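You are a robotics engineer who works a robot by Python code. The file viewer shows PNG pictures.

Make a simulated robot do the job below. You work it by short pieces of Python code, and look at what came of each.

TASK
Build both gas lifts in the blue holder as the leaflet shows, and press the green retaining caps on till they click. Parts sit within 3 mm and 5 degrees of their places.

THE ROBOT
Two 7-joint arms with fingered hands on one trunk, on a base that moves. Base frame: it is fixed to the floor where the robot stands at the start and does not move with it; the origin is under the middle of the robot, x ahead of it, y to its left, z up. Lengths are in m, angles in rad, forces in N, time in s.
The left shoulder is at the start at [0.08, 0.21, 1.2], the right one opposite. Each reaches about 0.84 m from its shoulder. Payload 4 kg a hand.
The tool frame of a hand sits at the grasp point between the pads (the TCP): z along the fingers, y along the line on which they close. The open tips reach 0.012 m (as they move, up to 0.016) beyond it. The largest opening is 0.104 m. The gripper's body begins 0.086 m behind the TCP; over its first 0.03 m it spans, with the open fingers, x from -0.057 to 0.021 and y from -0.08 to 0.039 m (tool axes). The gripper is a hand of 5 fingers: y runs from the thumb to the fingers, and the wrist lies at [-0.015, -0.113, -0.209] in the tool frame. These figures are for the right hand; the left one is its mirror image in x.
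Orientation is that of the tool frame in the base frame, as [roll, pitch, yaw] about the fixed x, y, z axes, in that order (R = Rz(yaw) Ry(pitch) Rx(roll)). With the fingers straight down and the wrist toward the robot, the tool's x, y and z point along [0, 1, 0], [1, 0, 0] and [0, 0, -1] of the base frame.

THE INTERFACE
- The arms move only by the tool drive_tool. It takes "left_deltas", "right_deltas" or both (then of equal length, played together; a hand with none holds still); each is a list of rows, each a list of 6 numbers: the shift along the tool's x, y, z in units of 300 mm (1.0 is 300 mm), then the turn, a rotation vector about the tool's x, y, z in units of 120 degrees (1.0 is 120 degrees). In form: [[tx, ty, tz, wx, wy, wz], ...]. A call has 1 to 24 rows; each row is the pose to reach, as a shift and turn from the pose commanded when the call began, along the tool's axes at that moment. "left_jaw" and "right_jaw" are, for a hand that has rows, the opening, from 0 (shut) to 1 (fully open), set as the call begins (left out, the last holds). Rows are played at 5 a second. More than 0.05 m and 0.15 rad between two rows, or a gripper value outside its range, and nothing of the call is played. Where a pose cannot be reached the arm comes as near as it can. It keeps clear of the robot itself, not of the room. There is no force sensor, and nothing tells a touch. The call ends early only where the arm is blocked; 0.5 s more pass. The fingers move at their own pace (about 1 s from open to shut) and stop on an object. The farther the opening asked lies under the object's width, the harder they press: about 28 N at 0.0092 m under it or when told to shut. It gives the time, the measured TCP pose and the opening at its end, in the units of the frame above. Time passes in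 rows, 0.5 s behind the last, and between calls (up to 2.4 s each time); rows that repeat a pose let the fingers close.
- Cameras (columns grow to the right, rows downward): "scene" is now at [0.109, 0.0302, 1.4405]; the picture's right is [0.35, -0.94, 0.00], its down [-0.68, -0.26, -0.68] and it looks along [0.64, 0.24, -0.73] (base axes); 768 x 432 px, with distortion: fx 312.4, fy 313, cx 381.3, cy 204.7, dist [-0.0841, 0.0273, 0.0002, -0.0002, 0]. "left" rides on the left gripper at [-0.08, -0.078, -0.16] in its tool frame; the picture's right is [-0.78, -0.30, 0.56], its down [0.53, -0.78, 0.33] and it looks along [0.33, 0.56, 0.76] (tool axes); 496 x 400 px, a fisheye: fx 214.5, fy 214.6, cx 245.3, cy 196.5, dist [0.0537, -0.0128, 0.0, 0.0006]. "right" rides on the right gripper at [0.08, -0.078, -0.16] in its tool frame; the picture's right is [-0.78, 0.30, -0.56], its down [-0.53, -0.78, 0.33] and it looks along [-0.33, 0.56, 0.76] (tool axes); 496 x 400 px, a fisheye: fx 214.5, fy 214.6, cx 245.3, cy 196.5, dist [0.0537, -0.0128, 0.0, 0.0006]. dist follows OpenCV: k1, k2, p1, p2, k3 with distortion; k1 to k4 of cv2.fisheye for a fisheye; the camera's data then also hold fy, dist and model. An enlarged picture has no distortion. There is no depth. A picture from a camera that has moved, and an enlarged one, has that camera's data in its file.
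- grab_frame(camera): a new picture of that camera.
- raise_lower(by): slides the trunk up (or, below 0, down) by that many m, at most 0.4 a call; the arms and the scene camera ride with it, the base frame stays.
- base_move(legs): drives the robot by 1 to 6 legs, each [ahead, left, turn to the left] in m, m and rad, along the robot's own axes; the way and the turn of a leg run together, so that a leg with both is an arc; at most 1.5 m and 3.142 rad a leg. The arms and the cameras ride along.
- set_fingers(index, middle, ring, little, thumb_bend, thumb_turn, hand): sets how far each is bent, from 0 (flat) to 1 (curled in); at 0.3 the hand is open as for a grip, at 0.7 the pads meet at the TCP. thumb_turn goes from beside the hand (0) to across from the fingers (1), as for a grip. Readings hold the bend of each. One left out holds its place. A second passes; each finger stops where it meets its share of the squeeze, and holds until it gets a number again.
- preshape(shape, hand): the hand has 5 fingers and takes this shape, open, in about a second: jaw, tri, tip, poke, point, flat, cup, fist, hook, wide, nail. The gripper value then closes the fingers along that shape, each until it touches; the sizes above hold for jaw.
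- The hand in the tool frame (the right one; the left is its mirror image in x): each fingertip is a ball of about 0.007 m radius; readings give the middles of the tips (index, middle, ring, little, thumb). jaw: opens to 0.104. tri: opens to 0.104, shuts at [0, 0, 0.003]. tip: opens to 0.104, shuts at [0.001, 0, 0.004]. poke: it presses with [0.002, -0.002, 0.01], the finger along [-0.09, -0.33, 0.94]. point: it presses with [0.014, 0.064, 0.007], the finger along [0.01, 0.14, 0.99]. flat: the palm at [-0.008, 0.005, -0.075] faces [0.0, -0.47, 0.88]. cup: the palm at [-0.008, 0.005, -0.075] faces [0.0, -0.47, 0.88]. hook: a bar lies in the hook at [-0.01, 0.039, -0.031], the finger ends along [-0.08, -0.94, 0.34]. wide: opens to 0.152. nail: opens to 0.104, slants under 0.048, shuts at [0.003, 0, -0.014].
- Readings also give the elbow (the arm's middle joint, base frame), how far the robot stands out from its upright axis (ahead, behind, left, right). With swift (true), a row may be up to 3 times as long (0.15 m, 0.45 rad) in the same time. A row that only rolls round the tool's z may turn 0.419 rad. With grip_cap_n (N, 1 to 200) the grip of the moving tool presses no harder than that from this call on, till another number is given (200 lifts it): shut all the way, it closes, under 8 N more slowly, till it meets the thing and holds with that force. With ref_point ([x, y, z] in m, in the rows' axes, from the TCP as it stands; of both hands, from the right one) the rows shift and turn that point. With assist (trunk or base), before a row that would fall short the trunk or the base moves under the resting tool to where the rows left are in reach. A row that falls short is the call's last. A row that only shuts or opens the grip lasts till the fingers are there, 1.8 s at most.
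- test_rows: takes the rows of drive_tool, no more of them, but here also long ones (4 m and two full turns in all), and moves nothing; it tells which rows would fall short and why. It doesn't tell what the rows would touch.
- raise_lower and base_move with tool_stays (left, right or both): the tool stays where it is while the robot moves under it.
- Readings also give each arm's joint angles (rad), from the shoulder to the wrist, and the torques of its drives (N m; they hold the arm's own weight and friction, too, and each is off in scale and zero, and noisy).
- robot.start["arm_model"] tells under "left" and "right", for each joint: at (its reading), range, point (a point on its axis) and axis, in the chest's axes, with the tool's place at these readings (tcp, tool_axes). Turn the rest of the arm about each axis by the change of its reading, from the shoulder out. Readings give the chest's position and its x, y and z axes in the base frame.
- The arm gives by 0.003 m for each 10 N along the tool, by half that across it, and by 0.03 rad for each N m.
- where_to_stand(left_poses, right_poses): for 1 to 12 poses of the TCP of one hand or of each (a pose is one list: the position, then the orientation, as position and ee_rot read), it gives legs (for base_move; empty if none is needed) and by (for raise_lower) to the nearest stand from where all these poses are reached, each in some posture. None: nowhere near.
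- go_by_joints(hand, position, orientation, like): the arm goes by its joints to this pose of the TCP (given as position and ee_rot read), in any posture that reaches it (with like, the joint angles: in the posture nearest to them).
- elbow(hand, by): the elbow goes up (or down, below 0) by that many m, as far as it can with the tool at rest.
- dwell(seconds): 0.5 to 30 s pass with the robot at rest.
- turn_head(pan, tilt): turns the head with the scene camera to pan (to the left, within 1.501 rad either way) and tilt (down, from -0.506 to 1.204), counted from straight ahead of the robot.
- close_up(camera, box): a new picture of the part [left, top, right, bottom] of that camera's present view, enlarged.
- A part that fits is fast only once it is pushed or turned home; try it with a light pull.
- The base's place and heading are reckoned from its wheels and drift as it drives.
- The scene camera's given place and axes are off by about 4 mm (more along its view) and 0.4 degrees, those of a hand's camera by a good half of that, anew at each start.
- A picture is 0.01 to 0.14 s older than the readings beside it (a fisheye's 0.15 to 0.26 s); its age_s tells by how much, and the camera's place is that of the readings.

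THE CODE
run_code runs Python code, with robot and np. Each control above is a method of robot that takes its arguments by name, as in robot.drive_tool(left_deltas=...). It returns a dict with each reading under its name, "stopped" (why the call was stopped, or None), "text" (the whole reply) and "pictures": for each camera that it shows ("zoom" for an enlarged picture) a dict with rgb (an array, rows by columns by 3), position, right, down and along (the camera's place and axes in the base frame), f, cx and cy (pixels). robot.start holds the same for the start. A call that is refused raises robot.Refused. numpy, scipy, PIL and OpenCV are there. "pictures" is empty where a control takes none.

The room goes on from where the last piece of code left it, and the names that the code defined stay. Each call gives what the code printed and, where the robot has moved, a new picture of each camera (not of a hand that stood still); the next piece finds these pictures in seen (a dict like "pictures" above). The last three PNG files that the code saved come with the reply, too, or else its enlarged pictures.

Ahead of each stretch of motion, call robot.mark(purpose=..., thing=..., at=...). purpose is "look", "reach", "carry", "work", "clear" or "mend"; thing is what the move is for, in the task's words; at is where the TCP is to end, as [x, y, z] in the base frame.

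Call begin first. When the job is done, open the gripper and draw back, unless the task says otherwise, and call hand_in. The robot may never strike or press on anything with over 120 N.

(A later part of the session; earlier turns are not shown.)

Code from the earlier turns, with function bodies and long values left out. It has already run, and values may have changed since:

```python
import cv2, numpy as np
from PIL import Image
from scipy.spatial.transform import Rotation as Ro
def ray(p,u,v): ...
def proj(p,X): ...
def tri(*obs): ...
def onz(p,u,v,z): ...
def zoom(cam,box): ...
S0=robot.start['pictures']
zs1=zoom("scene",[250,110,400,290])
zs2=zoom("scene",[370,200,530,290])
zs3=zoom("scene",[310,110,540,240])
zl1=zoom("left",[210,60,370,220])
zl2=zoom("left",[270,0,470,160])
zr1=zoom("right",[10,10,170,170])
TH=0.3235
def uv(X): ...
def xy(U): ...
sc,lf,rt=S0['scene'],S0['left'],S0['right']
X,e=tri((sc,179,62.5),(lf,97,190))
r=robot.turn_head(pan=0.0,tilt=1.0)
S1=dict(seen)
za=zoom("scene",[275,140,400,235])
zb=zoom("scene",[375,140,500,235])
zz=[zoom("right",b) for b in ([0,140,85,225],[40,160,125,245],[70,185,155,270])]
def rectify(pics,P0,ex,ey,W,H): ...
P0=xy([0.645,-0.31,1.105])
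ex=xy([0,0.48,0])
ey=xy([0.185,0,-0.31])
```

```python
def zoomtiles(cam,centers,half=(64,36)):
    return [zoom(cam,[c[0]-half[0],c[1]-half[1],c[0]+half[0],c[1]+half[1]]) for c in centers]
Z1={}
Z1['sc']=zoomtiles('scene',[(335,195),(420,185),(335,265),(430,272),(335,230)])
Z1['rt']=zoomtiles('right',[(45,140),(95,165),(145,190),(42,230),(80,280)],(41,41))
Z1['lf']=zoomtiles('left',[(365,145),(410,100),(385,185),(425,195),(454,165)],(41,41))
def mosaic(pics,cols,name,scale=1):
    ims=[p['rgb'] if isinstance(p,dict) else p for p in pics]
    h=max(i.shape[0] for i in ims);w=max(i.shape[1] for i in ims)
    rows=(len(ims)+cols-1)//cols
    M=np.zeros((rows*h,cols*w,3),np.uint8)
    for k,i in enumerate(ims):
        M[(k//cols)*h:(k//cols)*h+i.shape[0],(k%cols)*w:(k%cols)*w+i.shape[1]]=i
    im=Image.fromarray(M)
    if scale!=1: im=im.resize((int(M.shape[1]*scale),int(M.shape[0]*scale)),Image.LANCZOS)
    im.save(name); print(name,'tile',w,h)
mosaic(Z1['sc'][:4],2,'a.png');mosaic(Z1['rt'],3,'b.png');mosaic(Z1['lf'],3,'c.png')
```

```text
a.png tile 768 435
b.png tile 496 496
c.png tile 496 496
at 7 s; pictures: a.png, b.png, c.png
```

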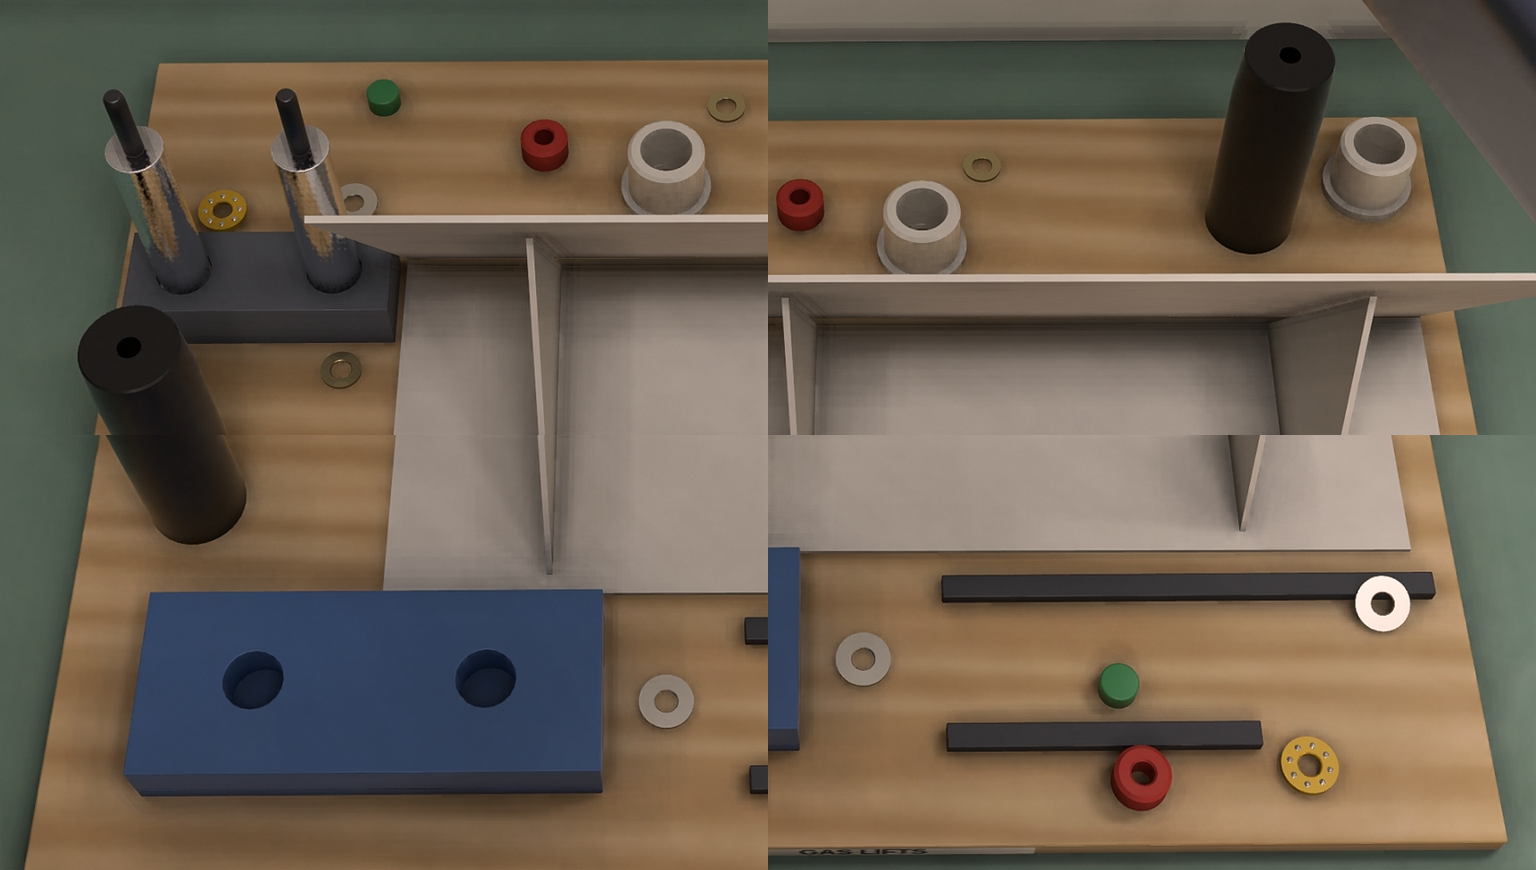

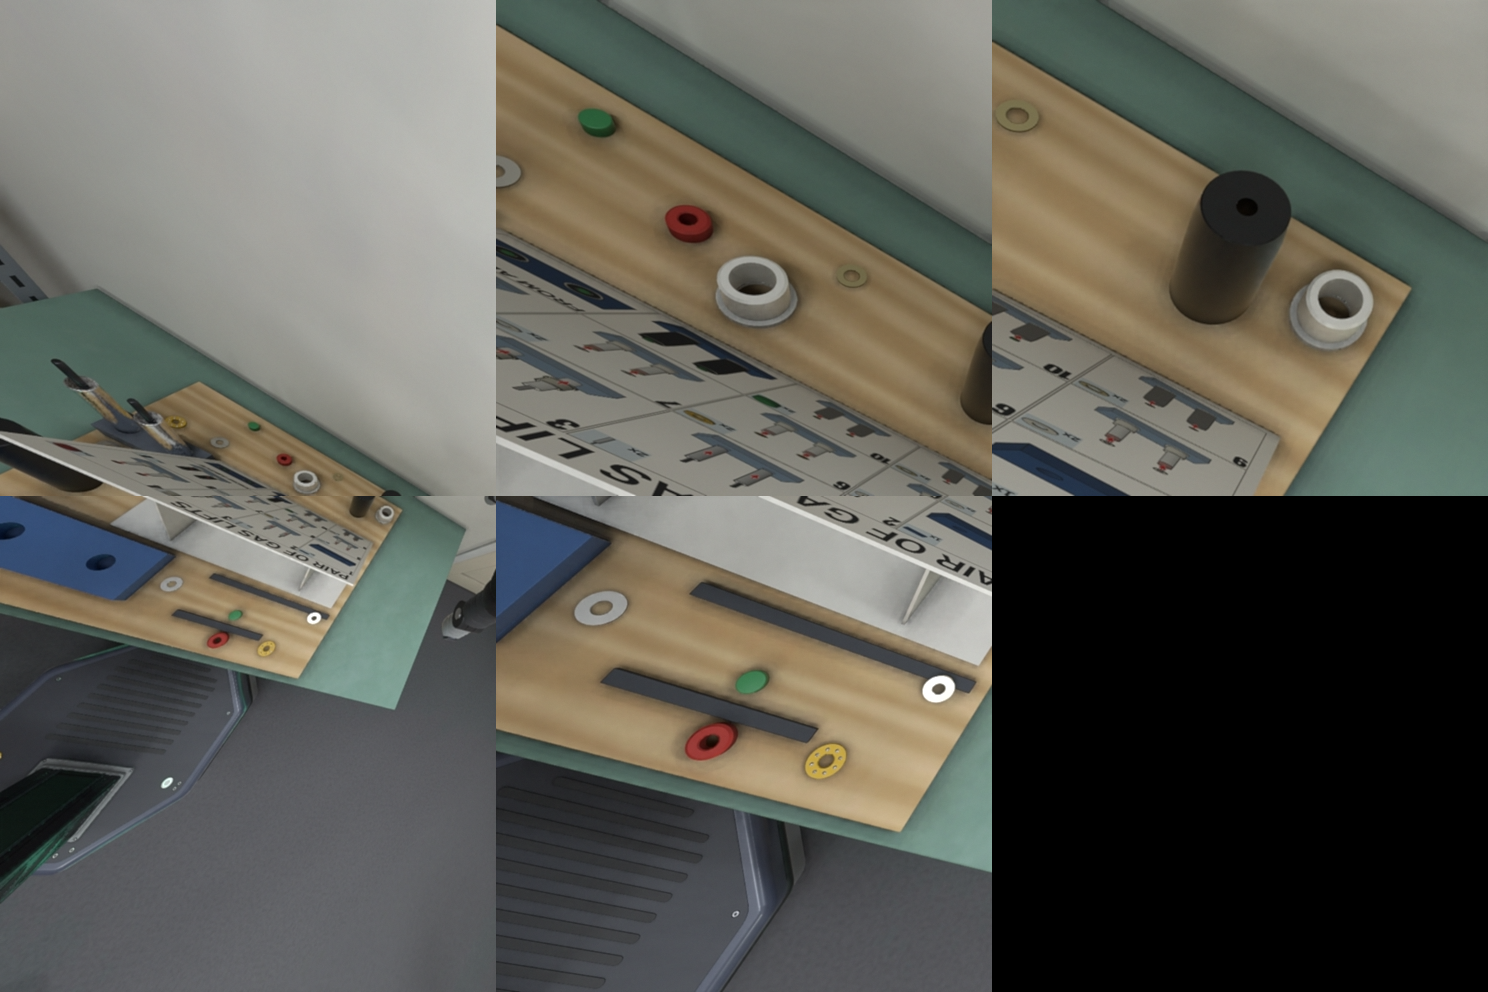

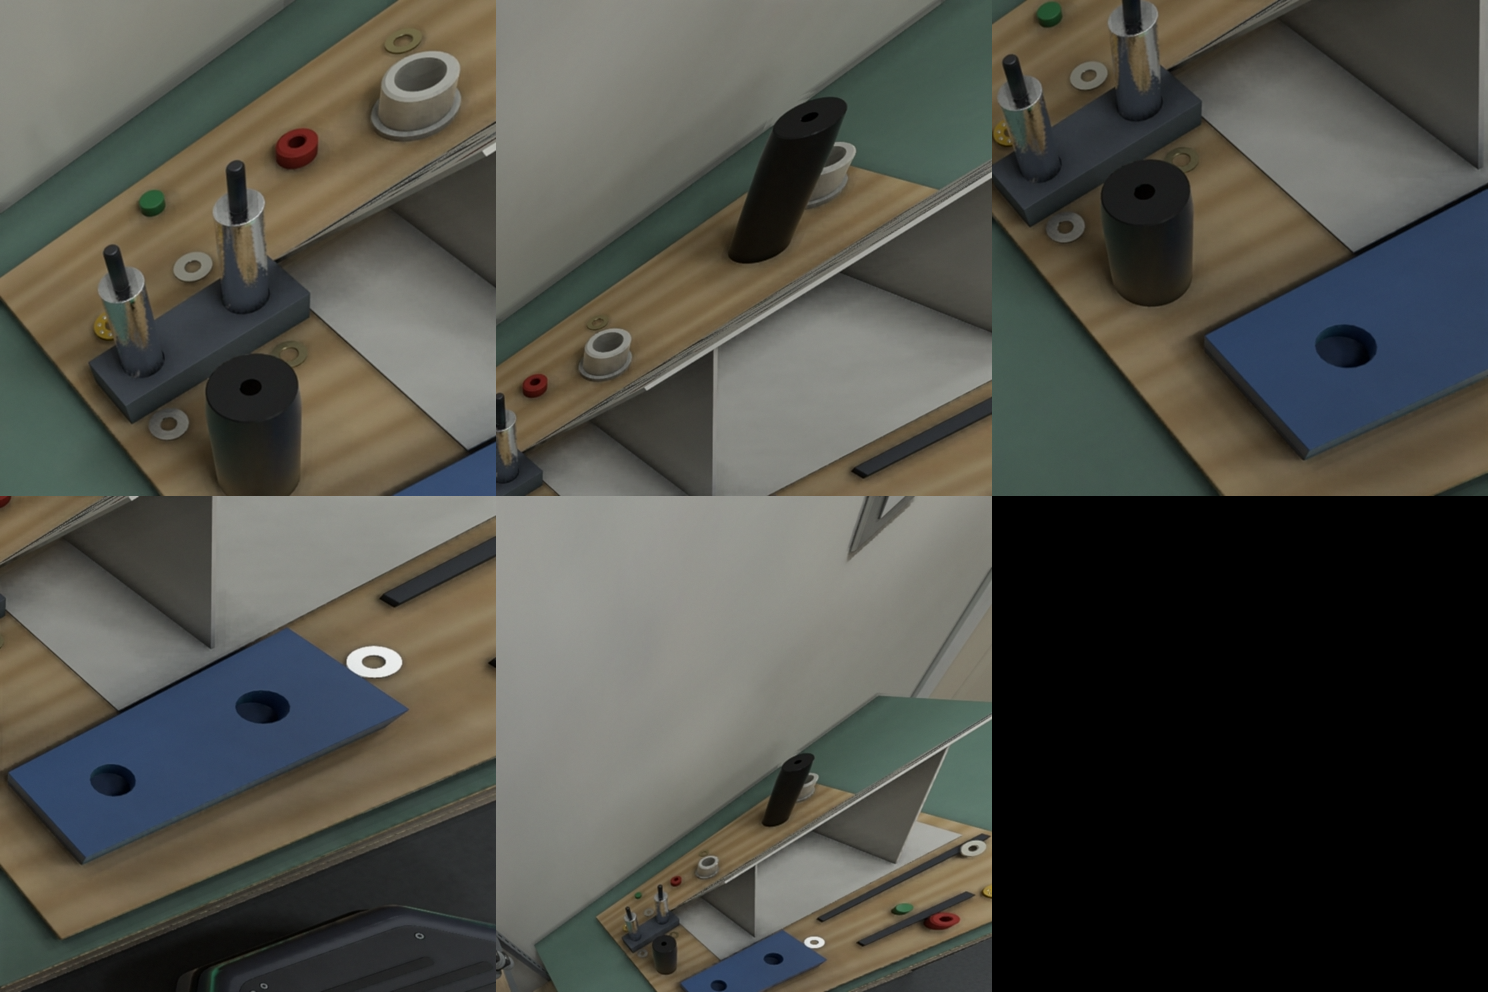

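```python
from scipy.optimize import least_squares
OBS=[]  # (pic, cam, stand, view, name, u, v, sigma px)
def add(p,cam,stand,view,sig=1.2,**kw):
    q={k:v for k,v in p.items() if k!='rgb'}
    for n,(u,v) in kw.items(): OBS.append((q,cam,stand,view,n,u,v,sig))
s=Z1['sc'];r_=Z1['rt'];l_=Z1['lf']
add(s[0],'scene',1,'s1',bBL=(159,64),capB=(384,92),redB=(544,137),bushA=(666,149),swB=(726,106),brB=(222,209),wC=(355,202),swA=(341,369),tubeA=(129,347),sp1=(135,149),sp2=(301,149),rod1=(113,97),rod2=(287,96),scTL=(305,218))
add(s[1],'scene',1,'s1',bBR=(649,118),tubeB=(522,55),bushB=(610,144),bushA=(154,208),swB=(214,165))
add(s[2],'scene',1,'s1',hBL=(150,158),hBR=(603,155),hFL=(124,338),hFR=(602,336),holeL=(253,245),holeR=(486,243),wA=(666,266))
add(s[3],'scene',1,'s1',wA=(95,224),wB=(615,168),capA=(352,247),redA=(375,338),brA=(542,330),bFR=(738,406))
add(r_[1],'right',1,'r1',capB=(100,119),redB=(192,219),bushA=(256,277),swB=(355,275))
add(r_[2],'right',1,'r1',swB=(25,115),tubeB=(254,206),bushB=(347,295),bBR=(420,288))
add(r_[4],'right',1,'r1',wA=(105,111),capA=(254,186),redA=(213,246),brA=(329,265),wB=(442,192),bFR=(406,335))
add(r_[0],'right',1,'r1',rod1=(57,363),rod2=(132,402),brB=(176,421),wC=(220,442),bBL=(199,382))
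add(l_[0],'left',1,'l1',capB=(152,200),redB=(297,142),bushA=(423,73),swB=(404,39),wC=(193,266),wD=(169,424),swA=(289,353),tubeA=(251,387),rod1=(111,250),rod2=(235,166),sp1=(122,286),sp2=(239,207))
add(l_[1],'left',1,'l1',tubeB=(314,117))
add(l_[2],'left',1,'l1',holeL=(354,346),hBL=(213,336),hFL=(316,451))
add(l_[3],'left',1,'l1',holeL=(113,284),holeR=(262,211),wA=(374,165),hBR=(289,132),hFR=(408,213),bFL=(62,442))
add(zs1,'scene',0,'s0',holeL=(341.5,297.5),holeR=(451,300.5),tubeA=(298,141.5),rod1=(303,42),rod2=(378,44),scTL=(381,45),swA=(395.5,197),bFL=(222,392),hBL=(298,263),hBR=(509,268),hFL=(276,334),hFR=(505,341))
add(zs2,'scene',0,'s0',wA=(85,211),wB=(578,182),capA=(328,235),redA=(352,305),brA=(514,313),bFR=(711,389))
add(zs3,'scene',0,'s0',scTR=(720,82),tubeB=(493,52),scBL=(106,220),scBR=(576,233))
add(zl1,'left',0,'l0',holeL=(347.5,406),holeR=(453,292),tubeA=(153,321),rod1=(39,250),rod2=(102,170),scTL=(182,72),swA=(225,308),bBL=(51,318),wD=(162,380),hBL=(257,428),hBR=(453,214),sp1=(69,279),sp2=(129,206))
add(zl2,'left',0,'l0',holeR=(134.5,460),wB=(282,289),tubeB=(83,248),wA=(174,429),brA=(331,318),bFR=(427,263))
add(zr1,'right',0,'r0',scTR=(326,293),wB=(303,478),tubeB=(314,262),bBR=(392,356),bushB=(368,344))
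CAM={c:np.zeros(6) for c in ('scene','left','right')}
STAND={0:np.zeros(3),1:np.zeros(3)}
VIEW={};PT={}
def Rz(a): c,s=np.cos(a),np.sin(a);return np.array([[c,-s,0],[s,c,0],[0,0,1.]])
def T_stand(st,par=None):
    # reported base frame -> board frame (u,v,z)
    a=STAND[st] if par is None else par
    return Rz(-TH+a[2]),np.array([a[0],a[1],0])
def fixpic(p,cam,st,cp=None,sp=None,vp=None):
    cp=CAM[cam] if cp is None else cp
    if vp is not None: cp=cp+vp
    Rc=np.stack([p['right'],p['down'],p['along']],1)
    U,_,Vt=np.linalg.svd(Rc);Rc=U@Vt
    Rw,tw=T_stand(st,sp)
    q=dict(p);q['position']=Rw@(p['position']+Rc@cp[:3])+tw
    R2=Rw@Rc@Ro.from_rotvec(cp[3:]).as_matrix()
    q['right'],q['down'],q['along']=R2[:,0],R2[:,1],R2[:,2]
    return q
def BA(verbose=True,fixed=1):
    from collections import defaultdict
    cnt=defaultdict(set)
    for o in OBS: cnt[o[4]].add(o[3])
    names=[n for n in cnt if len(cnt[n])>1]
    obs=[o for o in OBS if o[4] in names]
    views=sorted({o[3] for o in obs});sts=sorted({o[2] for o in obs});cams=['scene','left','right']
    for n in names:
        if n not in PT: PT[n]=tri(*[(fixpic(o[0],o[1],o[2]),o[5],o[6]) for o in obs if o[4]==n])[0]
    x0=np.concatenate([CAM[c] for c in cams]+[STAND[s] for s in sts]+[VIEW.get(v,np.zeros(6)) for v in views]+[PT[n] for n in names])
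    i1=18;i2=i1+3*len(sts);i3=i2+6*len(views)
    groups=defaultdict(list)
    for k,o in enumerate(obs): groups[id(o[0])].append(k)
    G=[(obs[ks[0]],np.array([names.index(obs[k][4]) for k in ks]),np.array([[obs[k][5],obs[k][6]] for k in ks]),np.array([obs[k][7] for k in ks]),ks) for ks in groups.values()]
    pri=np.concatenate([[.003,.003,.005,.005,.005,.005],[.002,.002,.003,.003,.003,.003]*2]+[[1e-6]*3 if s==fixed else [.02,.02,.02] for s in sts]+[[.0004]*3+[.0008]*3 for v in views])
    def res(x):
        P=x[i3:].reshape(-1,3);out=np.zeros((len(obs),2))
        for o,idx,px,sg,ks in G:
            c=cams.index(o[1]);si=sts.index(o[2]);vi=views.index(o[3])
            q=fixpic(o[0],o[1],o[2],x[6*c:6*c+6],x[i1+3*si:i1+3*si+3],x[i2+6*vi:i2+6*vi+6])
            out[ks]=(proj(q,P[idx])-px)/sg[:,None]
        return np.concatenate([out.ravel(),x[:i3]/pri])
    sol=least_squares(res,x0,loss='soft_l1',x_scale=0.001);x=sol.x
    for k,c in enumerate(cams): CAM[c]=x[6*k:6*k+6]
    for k,s in enumerate(sts): STAND[s]=x[i1+3*k:i1+3*k+3]
    for k,v in enumerate(views): VIEW[v]=x[i2+6*k:i2+6*k+6]
    for k,n in enumerate(names): PT[n]=x[i3+3*k:i3+3*k+3]
    rr=res(x)[:2*len(obs)].reshape(-1,2)
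    print('rms',np.sqrt((rr**2).mean()))
    for o,e in zip(obs,rr):
        if np.hypot(*e)>2.5: print(' outlier',o[3],o[4],e)
    if verbose:
        print(CAM,STAND)
        for n in names: print(n,PT[n],len(cnt[n]))
BA()
```

```text
rms 0.42536541907600883
{'scene': array([-0.0009,  0.0013,  0.0005, -0.0065, -0.0033, -0.0012]), 'left': array([-0.0031,  0.0001, -0.0035,  0.0021,  0.0003, -0.0015]), 'right': array([-0.0002,  0.0004,  0.0017, -0.0008,  0.0004,  0.0008])} {0: array([ 0.0033, -0.0005,  0.0073]), 1: array([-0.,  0., -0.])}
bBL [0.95   0.3055 0.8115] 3
capB [0.9198 0.1671 0.823 ] 3
redB [0.8826 0.0715 0.8295] 3
bushA [0.856  0.0016 0.855 ] 3
swB [ 0.9162 -0.0337  0.8153] 3
brB [0.8419 0.2531 0.8163] 2
wC [0.8479 0.1788 0.8142] 3
swA [0.739  0.1762 0.8149] 4
tubeA [0.6708 0.2449 0.9568] 4
sp1 [0.7805 0.2589 0.9576] 3
sp2 [0.7814 0.1785 0.957 ] 3
rod1 [0.7805 0.2588 0.9994] 5
rod2 [0.7813 0.1783 0.9991] 5
scTL [0.6594 0.1438 1.0784] 3
bBR [ 0.9552 -0.2957  0.8112] 3
tubeB [ 0.8792 -0.1869  0.9565] 6
bushB [ 0.9042 -0.2567  0.8512] 3
hBL [0.6046 0.2525 0.8473] 4
hBR [0.6058 0.032  0.8481] 4
hFL [0.5158 0.2518 0.8459] 3
hFR [0.5176 0.0308 0.8458] 3
holeL [0.5601 0.1969 0.8486] 4
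holeR [0.5614 0.0868 0.8482] 4
wA [0.5619 0.0011 0.815 ] 5
wB [ 0.5889 -0.2561  0.8201] 5
capA [ 0.5468 -0.1224  0.824 ] 3
redA [ 0.5015 -0.1293  0.8305] 3
brA [ 0.509  -0.2104  0.8176] 4
bFR [ 0.4757 -0.2993  0.8108] 4
wD [0.7343 0.2708 0.8234] 2
bFL [0.4697 0.3002 0.8115] 2
scTR [ 0.662  -0.2766  1.0771] 2
at 7 s; pictures: none, as the robot has not moved
```

```python
def topview(pics,c,half=0.03,N=360,grid=0.005):
    P0=np.array([c[0]+half,c[1]+half,c[2]]);im=rectify(pics,P0,np.array([0,-2*half,0]),np.array([-2*half,0,0]),N,N)
    return im
def ringedges(pics,c,rs,n=72):
    # mean radial colour gradient
    a=np.linspace(0,2*np.pi,n,endpoint=False)
    X=np.array(c)[None,None]+rs[:,None,None]*np.stack([np.cos(a),np.sin(a),0*a],1)[None]
    best=None
    for p in pics:
        q=proj(p,X.reshape(-1,3)).astype(np.float32);h,w=p['rgb'].shape[:2]
        m=min(q[:,0].min(),q[:,1].min(),w-q[:,0].max(),h-q[:,1].max())
        if best is None or m>best[0]: best=(m,p,q)
    _,p,q=best
    im=cv2.remap(p['rgb'].astype(np.float32),q[:,0].reshape(len(rs),n),q[:,1].reshape(len(rs),n),cv2.INTER_LINEAR)
    return np.linalg.norm(np.gradient(im,axis=0),axis=2)
F1=[fixpic(p,'scene',1,vp=VIEW['s1']) for p in Z1['sc']]
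from scipy.signal import find_peaks
ims=[]
for n in ['holeL','holeR','wA','wB','brA','redA','capA','swA','swB','tubeA','bushA','sp1']:
    rs=np.arange(0.002,0.03,0.0001);g=np.median(ringedges(F1,PT[n],rs),1)
    pk,_=find_peaks(g,height=g.max()*0.25,distance=8)
    print(n,np.round(rs[pk]*2000,1),np.round(g[pk],1))
    ims.append(topview(F1,PT[n]))
mosaic(ims,4,'a.png')
```

```text
holeL [28.4] [9.2]
holeR [28.8] [8.1]
wA [ 9.8 11.8 26.6] [ 3.  10.9  8.2]
wB [11.8] [30.3]
brA [11.2 26.6] [12.8  8.4]
redA [11.  12.8 23.4 25.6 27.4] [8.5 4.6 3.1 2.2 6. ]
capA [17.2 19.8 25. ] [4.3 4.  1.2]
swA [10.2 11.8 22.2] [4.5 2.6 4.2]
swB [ 9.6 11.6 21.2 23. ] [1.8 3.8 2.2 1.3]
tubeA [10.6 45.2 47. ] [5.2 3.1 1.5]
bushA [29.  39.2] [11.4  3.8]
sp1 [ 9.2 25.2 27.2] [2.1 1.6 5.7]
a.png tile 360 360
at 7 s; pictures: a.png
```

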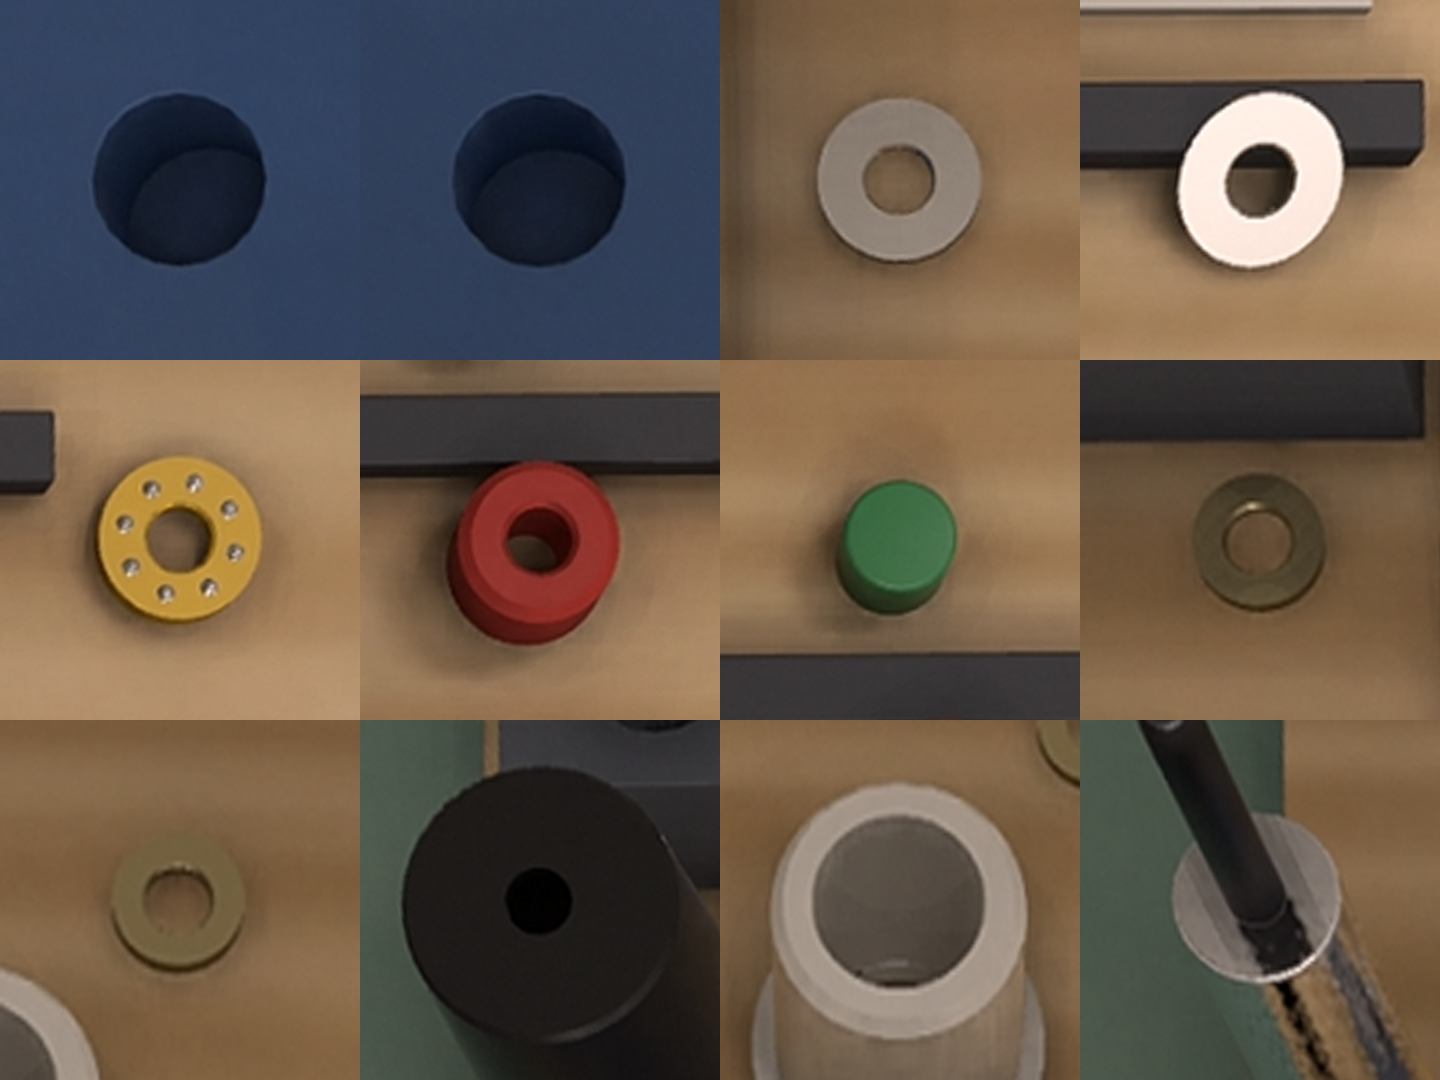

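```python
AM=robot.start['arm_model']
def rot(a,t):
    a=np.asarray(a,float);K=np.array([[0,-a[2],a[1]],[a[2],0,-a[0]],[-a[1],a[0],0]])
    return np.eye(3)+np.sin(t)*K+(1-np.cos(t))*K@K
ARM={}
for h in ('left','right'):
    m=AM[h];ax=np.array(m['axis']);ax/=np.linalg.norm(ax,axis=1)[:,None]
    Rt=np.array(m['tool_axes']).T;U,_,Vt=np.linalg.svd(Rt)
    ARM[h]=dict(at=np.array(m['at']),lim=np.array(m['range']),pt=np.array(m['point']),ax=ax,tcp=np.array(m['tcp']),Rt=U@Vt)
def fk(h,q):
    A=ARM[h];R=np.eye(3);t=np.zeros(3);pts=[];axs=[]
    for i in range(7):
        pts.append(R@A['pt'][i]+t);axs.append(R@A['ax'][i])
        Ri=rot(A['ax'][i],q[i]-A['at'][i]);t=t+R@(A['pt'][i]-Ri@A['pt'][i]);R=R@Ri
    return R@A['tcp']+t,R@A['Rt'],np.array(pts),np.array(axs)
def wrap(a): return (a+np.pi)%(2*np.pi)-np.pi
def sp1(w,p,q):
    p=p-w*(w@p);q=q-w*(w@q);return np.arctan2(w@np.cross(p,q),p@q)
def dec3(w1,w2,w3,R):
    p=w3;q=R@w3;c=w1@w2
    al=(c*(w2@p)-w1@q)/(c*c-1);be=(c*(w1@q)-w2@p)/(c*c-1);x=np.cross(w1,w2)
    g2=(1-al*al-be*be-2*al*be*c)/(x@x)
    if g2<0: return []
    out=[]
    for s in (1,-1):
        z=al*w1+be*w2+s*np.sqrt(g2)*x
        t2=sp1(w2,p,z);t1=sp1(w1,z,q)
        R3=rot(w2,-t2)@rot(w1,-t1)@R;e=np.cross(w3,w2)
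        out.append(np.array([t1,t2,sp1(w3,e,R3@e)]))
    return out
def ik_all(h,p,R,n=36,margin=0.03):
    A=ARM[h];S=A['pt'][1];W0=A['pt'][5];E0=A['pt'][3];ax=A['ax'];lim=A['lim']
    W=p+R@A['Rt'].T@(W0-A['tcp']);d=np.linalg.norm(W-S)
    w=ax[3];a=W0-E0;b=S-E0;ap=a-w*(w@a);bp=b-w*(w@b);dp2=d*d-(w@(a-b))**2
    c=(ap@ap+bp@bp-dp2)/(2*np.linalg.norm(ap)*np.linalg.norm(bp))
    if abs(c)>1: return []
    t0=sp1(w,a,b);out=[]
    ts=[wrap(t0+s*np.arccos(c)+A['at'][3]) for s in (1,-1)];q4=max(ts)
    if not lim[3,0]+margin<=q4<=lim[3,1]-margin: return []
    R4=rot(w,q4-A['at'][3]);v0=E0+R4@a-S;v0/=np.linalg.norm(v0);v1=(W-S)/d
    k=np.cross(v0,v1);R0=rot(k/np.linalg.norm(k),np.arctan2(np.linalg.norm(k),v0@v1))
    for ps in np.linspace(0,2*np.pi,n,endpoint=False):
        Rs=rot(v1,ps)@R0
        for t in dec3(ax[0],ax[1],ax[2],Rs):
            q1=wrap(t+A['at'][:3])
            if (q1<lim[:3,0]+margin).any() or (q1>lim[:3,1]-margin).any(): continue
            for t2 in dec3(ax[4],ax[5],ax[6],(Rs@R4).T@R@A['Rt'].T):
                q2=wrap(t2+A['at'][4:])
                if (q2<lim[4:,0]+margin).any() or (q2>lim[4:,1]-margin).any(): continue
                out.append(np.concatenate([q1,[q4],q2]))
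    return out
ST=dict(r)  # last readings
LAST=robot.turn_head.__doc__
for h in ('left','right'):
    s=robot.start
    p,R,pts,axs=fk(h,np.array(s[h+'_joint angles']))
    Rc=np.array(s['chest axes']).T
    print(h,Rc@p+s['chest position'],s[h+'_position'],len(ik_all(h,p,R,margin=-.02)))
    q=ik_all(h,p,R,margin=-.02)[0];print(fk(h,q)[0]-p)
    print('zero',fk(h,np.zeros(7))[2],fk(h,np.zeros(7))[3])
print(r.keys())
z1=zoom('scene',[0,80,200,260]);z2=zoom('scene',[400,0,768,300])
```

```text
left [0.36   0.4633 1.0921] [0.3626, 0.4646, 1.0913] 16
[-0.  0.  0.]
zero [[ 0.077   0.2086  0.0705]
 [ 0.0772  0.2086  0.0005]
 [ 0.0774  0.2088 -0.0895]
 [ 0.0579  0.2091 -0.2995]
 [ 0.0781  0.2092 -0.3954]
 [ 0.0786  0.2094 -0.5994]
 [ 0.0788  0.2094 -0.6694]] [[-0.0024 -0.0011  1.    ]
 [ 0.0001 -1.     -0.0012]
 [-0.0024 -0.0012  1.    ]
 [ 0.0001 -1.     -0.0011]
 [-0.0024 -0.0011  1.    ]
 [ 0.0001 -1.     -0.001 ]
 [-0.0025 -0.0011  1.    ]]
right [ 0.5388 -0.3302  1.1329] [0.542, -0.329, 1.131] 37
[ 0.  0. -0.]
zero [[ 0.077  -0.2114  0.07  ]
 [ 0.0772 -0.2113 -0.    ]
 [ 0.0775 -0.2112 -0.09  ]
 [ 0.0579 -0.211  -0.3   ]
 [ 0.0782 -0.2109 -0.396 ]
 [ 0.0787 -0.2106 -0.6   ]
 [ 0.0789 -0.2105 -0.6701]] [[ 0.0024  0.0011 -1.    ]
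 [-0.0001 -1.     -0.0011]
 [ 0.0023  0.0011 -1.    ]
 [-0.     -1.     -0.0011]
 [ 0.0024  0.0011 -1.    ]
 [-0.0001 -1.     -0.0011]
 [ 0.0023  0.0011 -1.    ]]
dict_keys(['stopped', 'text', 'clock', 'left_position', 'left_ee_rot', 'left_grip_width', 'left_shape', 'left_bend', 'left_fingertips', 'left_joint angles', 'left_joint torques', 'left_elbow', 'right_position', 'right_ee_rot', 'right_grip_width', 'right_shape', 'right_bend', 'right_fingertips', 'right_joint angles', 'right_joint torques', 'right_elbow', 'trunk travel left (down, up)', 'robot x, y, heading', 'stands out', 'chest position', 'chest axes', 'head pan, tilt', 'pictures'])
at 7 s; pictures: 039_zoom.png, 040_zoom.png
```

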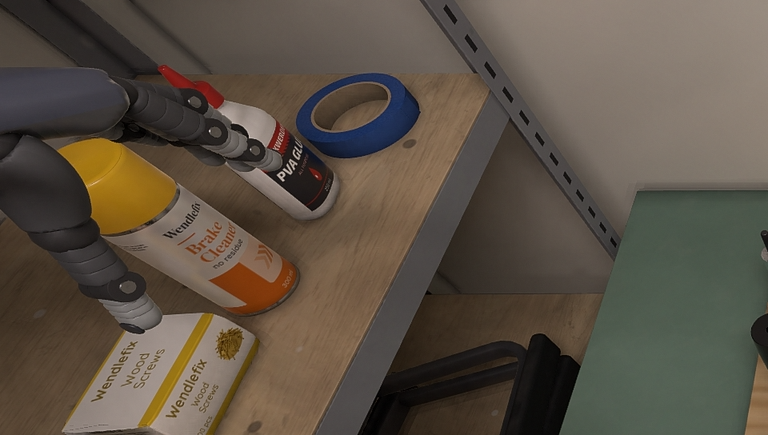

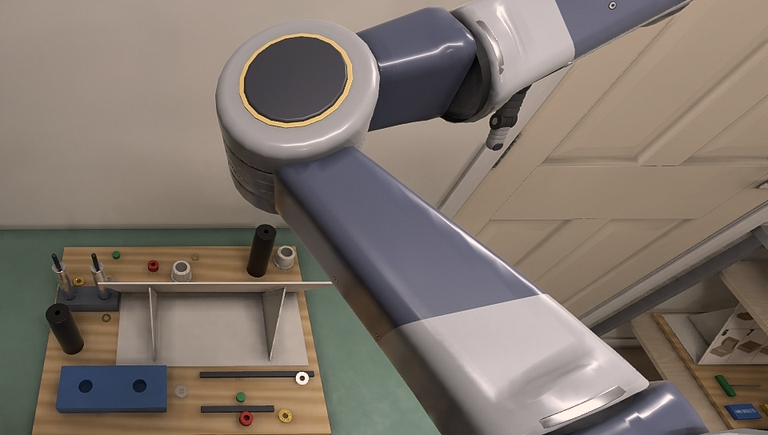

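```python
FL1=[fixpic(p,'left',1,vp=VIEW['l1']) for p in Z1['lf']];FR1=[fixpic(p,'right',1,vp=VIEW['r1']) for p in Z1['rt']]
f0s=fixpic(S0['scene'],'scene',0);f1r=fixpic(S1['right'],'right',1)
print('switch',tri((f0s,535,19),(f1r,250,139)))
print('stand top FR',tri((F1[0],393,308),(FL1[0],309,293)),'top FL',onz(FL1[0],127,409,0.842),'top BL',tri((F1[0],134,233),(FL1[0],90,362)),'bot FR',onz(F1[0],395,342,0.812))
print('screen base R',onz(FR1[2],278,437,0.815),'back of plate L',onz(F1[0],407,263,0.815),'foot FL',onz(F1[2],383,155,0.815),'foot FR',onz(F1[3],642,114,0.815))
print('buttress',onz(F1[2],549,138,0.815),onz(F1[3],474,95,0.815))
print('rails',onz(F1[3],174,166,0.812),onz(F1[3],666,163,0.812),onz(F1[3],179,316,0.812),onz(F1[3],493,313,0.812))
print('wD',onz(FL1[0],169,424,0.814))
PT['wD']=onz(FL1[0],169,424,0.814)
```

```text
switch (array([ 1.0284, -0.3628,  1.1942]), array([0.0029, 0.0029]))
stand top FR (array([0.761 , 0.147 , 0.8407]), array([0.0006, 0.0006])) top FL [0.755  0.2888 0.842 ] top BL (array([0.803 , 0.2888, 0.8502]), array([0.0001, 0.0001])) bot FR [0.7574 0.149  0.812 ]
screen base R [ 0.81   -0.2702  0.815 ] back of plate L [0.8065 0.1458 0.815 ] foot FL [0.62   0.1446 0.815 ] foot FR [ 0.6199 -0.2761  0.815 ]
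buttress [0.6294 0.0609 0.815 ] [ 0.6302 -0.1921  0.815 ]
rails [ 0.593  -0.0384  0.812 ] [ 0.5949 -0.2849  0.812 ] [ 0.5173 -0.0391  0.812 ] [ 0.5189 -0.1896  0.812 ]
wD [0.7389 0.2686 0.814 ]
at 7 s; pictures: none, as the robot has not moved
```

```python
import time
ZB=0.812
def sd_box(P,c,hs,R=None):
    d=P-c
    if R is not None: d=d@R
    q=np.abs(d)-hs
    return np.linalg.norm(np.maximum(q,0),axis=-1)+np.minimum(q.max(-1),0)
def box(lo,hi): lo=np.array(lo);hi=np.array(hi);return lambda P:sd_box(P,(lo+hi)/2,(hi-lo)/2)
def cyl(u,v,r,z0,z1):
    def f(P):
        a=np.hypot(P[...,0]-u,P[...,1]-v)-r;b=np.abs(P[...,2]-(z0+z1)/2)-(z1-z0)/2
        return np.hypot(np.maximum(a,0),np.maximum(b,0))+np.minimum(np.maximum(a,b),0)
    return f
_a=np.array([0.808,-0.066,0.815]);_b=np.array([0.660,-0.066,1.078]);_e=(_b-_a)/np.linalg.norm(_b-_a)
_R=np.stack([_e,[0,1,0],np.cross(_e,[0,1,0])],1)
OB={'screen':lambda P:sd_box(P,(_a+_b)/2,np.array([np.linalg.norm(_b-_a)/2,0.211,0.003]),_R),
 'butL':lambda P:np.maximum(sd_box(P,np.array([.72,.061,.91]),np.array([.09,.002,.11])),np.maximum((P-_a)@np.array([0.871,0,0.49]),(P-np.array([.63,0,.815]))@np.array([-0.95,0,0.31]))),
 'butR':lambda P:np.maximum(sd_box(P,np.array([.72,-.192,.91]),np.array([.09,.002,.11])),np.maximum((P-_a)@np.array([0.871,0,0.49]),(P-np.array([.63,0,.815]))@np.array([-0.95,0,0.31]))),
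 'stand':box([.757,.147,.8],[.807,.29,.843]),'holder':box([.516,.031,.8],[.606,.252,.847]),
 'wall':box([1.035,-2,0],[2,2,3]),'shelf':box([-.5,.615,0],[1.1,1.2,2.2]),
 'tubeA':cyl(.671,.245,.0235,.8,.957),'tubeB':cyl(.879,-.187,.0235,.8,.957),
 'sp1':cyl(.7805,.259,.014,.8,1.0),'sp2':cyl(.781,.178,.014,.8,1.0),
 'liftL':cyl(.560,.197,.024,.8,1.012),'liftR':cyl(.561,.087,.024,.8,1.012)}
def seg(a,b,r,n): return [list(np.array(a)+(np.array(b)-np.array(a))*t)+[r] for t in np.linspace(0,1,n)]
def handspheres(h,w=0.04):
    S=[]
    for x in (0.008,-0.011,-0.028,-0.045):
        S+=seg([x,w/2+.007,0.0],[x,w/2+.028,-0.045],.009,4)+seg([x,w/2+.028,-0.045],[x,.028,-0.09],.011,4)
    S+=seg([0,-w/2-.007,0],[0,-w/2-.03,-.05],.010,4)+seg([0,-w/2-.03,-.05],[0,-.055,-.10],.018,4)
    for x in (0.0,-0.018,-0.036): S+=seg([x,.017,-.098],[x,-.06,-.14],.023,5)
    S+=[[-.015,-.072,-.153,.045],[-.015,-.092,-.18,.045],[.084,-.085,-.169,.028],[.05,-.085,-.169,.02]]
    S=np.array(S)
    if h=='left': S[:,0]*=-1
    return S
def armspheres(pts):
    S,E,W=pts[1],pts[3],pts[5]
    return np.array(seg(S,E,.055,6)+seg(E,W,.048,9)+[list(E)+[.065],list(W)+[.06]])
def clear(S,skip=()):
    best=(9,None)
    for k,f in OB.items():
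        if k in skip: continue
        d=(f(S[:,:3])-S[:,3]).min()
        if d<best[0]: best=(d,k)
    return best
def Rdown(psi,ty=0,tx=0):
    psi=np.radians(psi);y=np.array([np.cos(psi),np.sin(psi),0]);z=np.array([0,0,-1.])
    return np.stack([np.cross(y,z),y,z],1)@rot([0,1,0],np.radians(ty))@rot([1,0,0],np.radians(tx))
def evalpose(h,stand,p,R,skip=(),n=18,w=0.04):
    ub,vb,ph,zc=stand;Rc=Rz(np.radians(ph));c=np.array([ub,vb,zc])
    H=handspheres(h,w).copy();H[:,:3]=H[:,:3]@R.T+p;ch=clear(H,skip)
    res=[]
    for q in ik_all(h,Rc.T@(p-c),Rc.T@R,n=n,margin=0.06):
        pts=fk(h,q)[2]@Rc.T+c
        res.append((clear(armspheres(pts),skip),q,pts[3]))
    return ch,res
t=time.time()
gone=('sp1','sp2')
tg={'bushA':0.84,'bushB':0.84,'redB':0.82,'swB':0.812,'tubeB':0.94,'wC':0.812,'brB':0.812,'capB':0.815}
def best(h,stand,n,psis,z=None,skip=gone):
    out=[]
    p=np.array([PT[n][0],PT[n][1],tg[n] if z is None else z])
    for psi in psis:
        ch,res=evalpose(h,stand,p,Rdown(psi),skip+(n,))
        if res:
            b=max(res,key=lambda x:x[0][0]);out.append((round(min(ch[0],b[0][0]),3),psi,round(ch[0],3),ch[1],round(b[0][0],3),b[0][1],sum(r[0][0]>0.005 for r in res),len(res)))
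    return max(out) if out else None
for h,stand in [('right',(0.15,0.0,50,1.3)),('right',(0.15,0.0,50,1.38)),('right',(0.15,0.0,65,1.35)),('left',(0.15,0.0,-50,1.3)),('left',(0.15,0.05,-50,1.38)),('left',(0.15,-0.1,-60,1.35))]:
    print(h,stand)
    for n in tg: print('  ',n,best(h,stand,n,range(-90,91,15)))
print(time.time()-t)
```

```text
right (0.15, 0.0, 50, 1.3)
   bushA (np.float64(0.033), 90, np.float64(0.033), 'screen', np.float64(0.046), 'tubeB', np.int64(11), 25)
   bushB (np.float64(0.027), 30, np.float64(0.027), 'tubeB', np.float64(0.037), 'screen', np.int64(9), 30)
   redB (np.float64(0.029), 75, np.float64(0.029), 'screen', np.float64(0.048), 'screen', np.int64(9), 25)
   swB (np.float64(0.04), -45, np.float64(0.061), 'tubeB', np.float64(0.04), 'screen', np.int64(5), 25)
   tubeB (np.float64(0.089), -60, np.float64(0.089), 'screen', np.float64(0.102), 'screen', np.int64(19), 28)
   wC (np.float64(0.012), 90, np.float64(0.012), 'screen', np.float64(0.032), 'screen', np.int64(8), 25)
   brB (np.float64(0.011), 75, np.float64(0.011), 'stand', np.float64(0.024), 'screen', np.int64(5), 25)
   capB (np.float64(0.037), 45, np.float64(0.038), 'wall', np.float64(0.037), 'screen', np.int64(8), 25)
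right (0.15, 0.0, 50, 1.38)
   bushA (np.float64(0.02), -60, np.float64(0.02), 'screen', np.float64(0.033), 'screen', np.int64(9), 25)
   bushB (np.float64(0.027), 15, np.float64(0.027), 'tubeB', np.float64(0.031), 'screen', np.int64(22), 38)
   redB (np.float64(0.019), 60, np.float64(0.019), 'screen', np.float64(0.035), 'screen', np.int64(15), 25)
   swB (np.float64(0.032), 30, np.float64(0.038), 'tubeB', np.float64(0.032), 'screen', np.int64(9), 25)
   tubeB (np.float64(0.089), -60, np.float64(0.089), 'screen', np.float64(0.102), 'screen', np.int64(26), 26)
   wC (np.float64(0.001), 45, np.float64(0.001), 'stand', np.float64(0.012), 'screen', np.int64(3), 24)
   brB (np.float64(-0.005), 45, np.float64(-0.005), 'stand', np.float64(-0.001), 'screen', np.int64(0), 25)
   capB None
right (0.15, 0.0, 65, 1.35)
   bushA (np.float64(0.033), 90, np.float64(0.033), 'screen', np.float64(0.046), 'tubeB', np.int64(26), 33)
   bushB (np.float64(0.027), 15, np.float64(0.027), 'tubeB', np.float64(0.028), 'screen', np.int64(10), 27)
   redB (np.float64(0.038), -60, np.float64(0.038), 'screen', np.float64(0.042), 'screen', np.int64(7), 25)
   swB (np.float64(0.043), -60, np.float64(0.057), 'tubeB', np.float64(0.043), 'screen', np.int64(10), 24)
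   tubeB (np.float64(0.089), -60, np.float64(0.089), 'screen', np.float64(0.102), 'screen', np.int64(13), 21)
   wC (np.float64(0.012), 90, np.float64(0.012), 'screen', np.float64(0.035), 'screen', np.int64(15), 25)
   brB (np.float64(0.011), 75, np.float64(0.011), 'stand', np.float64(0.041), 'screen', np.int64(6), 24)
   capB (np.float64(0.044), 15, np.float64(0.046), 'wall', np.float64(0.044), 'screen', np.int64(8), 24)
left (0.15, 0.0, -50, 1.3)
   bushA (np.float64(0.033), -90, np.float64(0.033), 'screen', np.float64(0.059), 'screen', np.int64(13), 25)
   bushB (np.float64(-0.01), -30, np.float64(-0.01), 'tubeB', np.float64(0.031), 'screen', np.int64(8), 25)
   redB (np.float64(0.038), 60, np.float64(0.038), 'screen', np.float64(0.041), 'screen', np.int64(5), 25)
   swB (np.float64(0.041), -45, np.float64(0.041), 'screen', np.float64(0.041), 'screen', np.int64(7), 24)
   tubeB (np.float64(0.087), 60, np.float64(0.089), 'screen', np.float64(0.087), 'screen', np.int64(27), 27)
   wC (np.float64(0.016), -75, np.float64(0.016), 'stand', np.float64(0.072), 'screen', np.int64(25), 31)
   brB (np.float64(0.004), -60, np.float64(0.004), 'stand', np.float64(0.091), 'tubeA', np.int64(32), 32)
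   capB (np.float64(0.046), -15, np.float64(0.046), 'wall', np.float64(0.055), 'screen', np.int64(20), 29)
left (0.15, 0.05, -50, 1.38)
   bushA (np.float64(0.02), 60, np.float64(0.02), 'screen', np.float64(0.032), 'screen', np.int64(9), 25)
   bushB None
   redB (np.float64(0.027), 45, np.float64(0.04), 'screen', np.float64(0.027), 'screen', np.int64(7), 25)
   swB (np.float64(0.022), -30, np.float64(0.044), 'wall', np.float64(0.022), 'screen', np.int64(12), 25)
   tubeB (np.float64(0.085), -75, np.float64(0.085), 'screen', np.float64(0.111), 'wall', np.int64(25), 25)
   wC (np.float64(0.007), -60, np.float64(0.007), 'stand', np.float64(0.072), 'tubeA', np.int64(28), 28)
   brB (np.float64(0.003), 60, np.float64(0.003), 'stand', np.float64(0.009), 'screen', np.int64(11), 29)
   capB (np.float64(0.046), -15, np.float64(0.046), 'wall', np.float64(0.054), 'screen', np.int64(17), 24)
left (0.15, -0.1, -60, 1.35)
   bushA (np.float64(0.02), 60, np.float64(0.02), 'screen', np.float64(0.033), 'screen', np.int64(10), 30)
   bushB (np.float64(-0.008), 15, np.float64(-0.008), 'tubeB', np.float64(0.037), 'screen', np.int64(9), 24)
   redB (np.float64(0.034), 60, np.float64(0.038), 'screen', np.float64(0.034), 'screen', np.int64(10), 30)
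   swB (np.float64(0.043), -30, np.float64(0.044), 'wall', np.float64(0.043), 'screen', np.int64(11), 33)
   tubeB (np.float64(0.089), 60, np.float64(0.089), 'screen', np.float64(0.102), 'screen', np.int64(25), 25)
   wC (np.float64(0.006), 60, np.float64(0.006), 'stand', np.float64(0.012), 'screen', np.int64(3), 27)
   brB (np.float64(0.003), 60, np.float64(0.003), 'stand', np.float64(0.009), 'screen', np.int64(4), 29)
   capB (np.float64(0.037), 45, np.float64(0.064), 'stand', np.float64(0.037), 'screen', np.int64(13), 34)
7.081105947494507
at 7 s; pictures: none, as the robot has not moved
```

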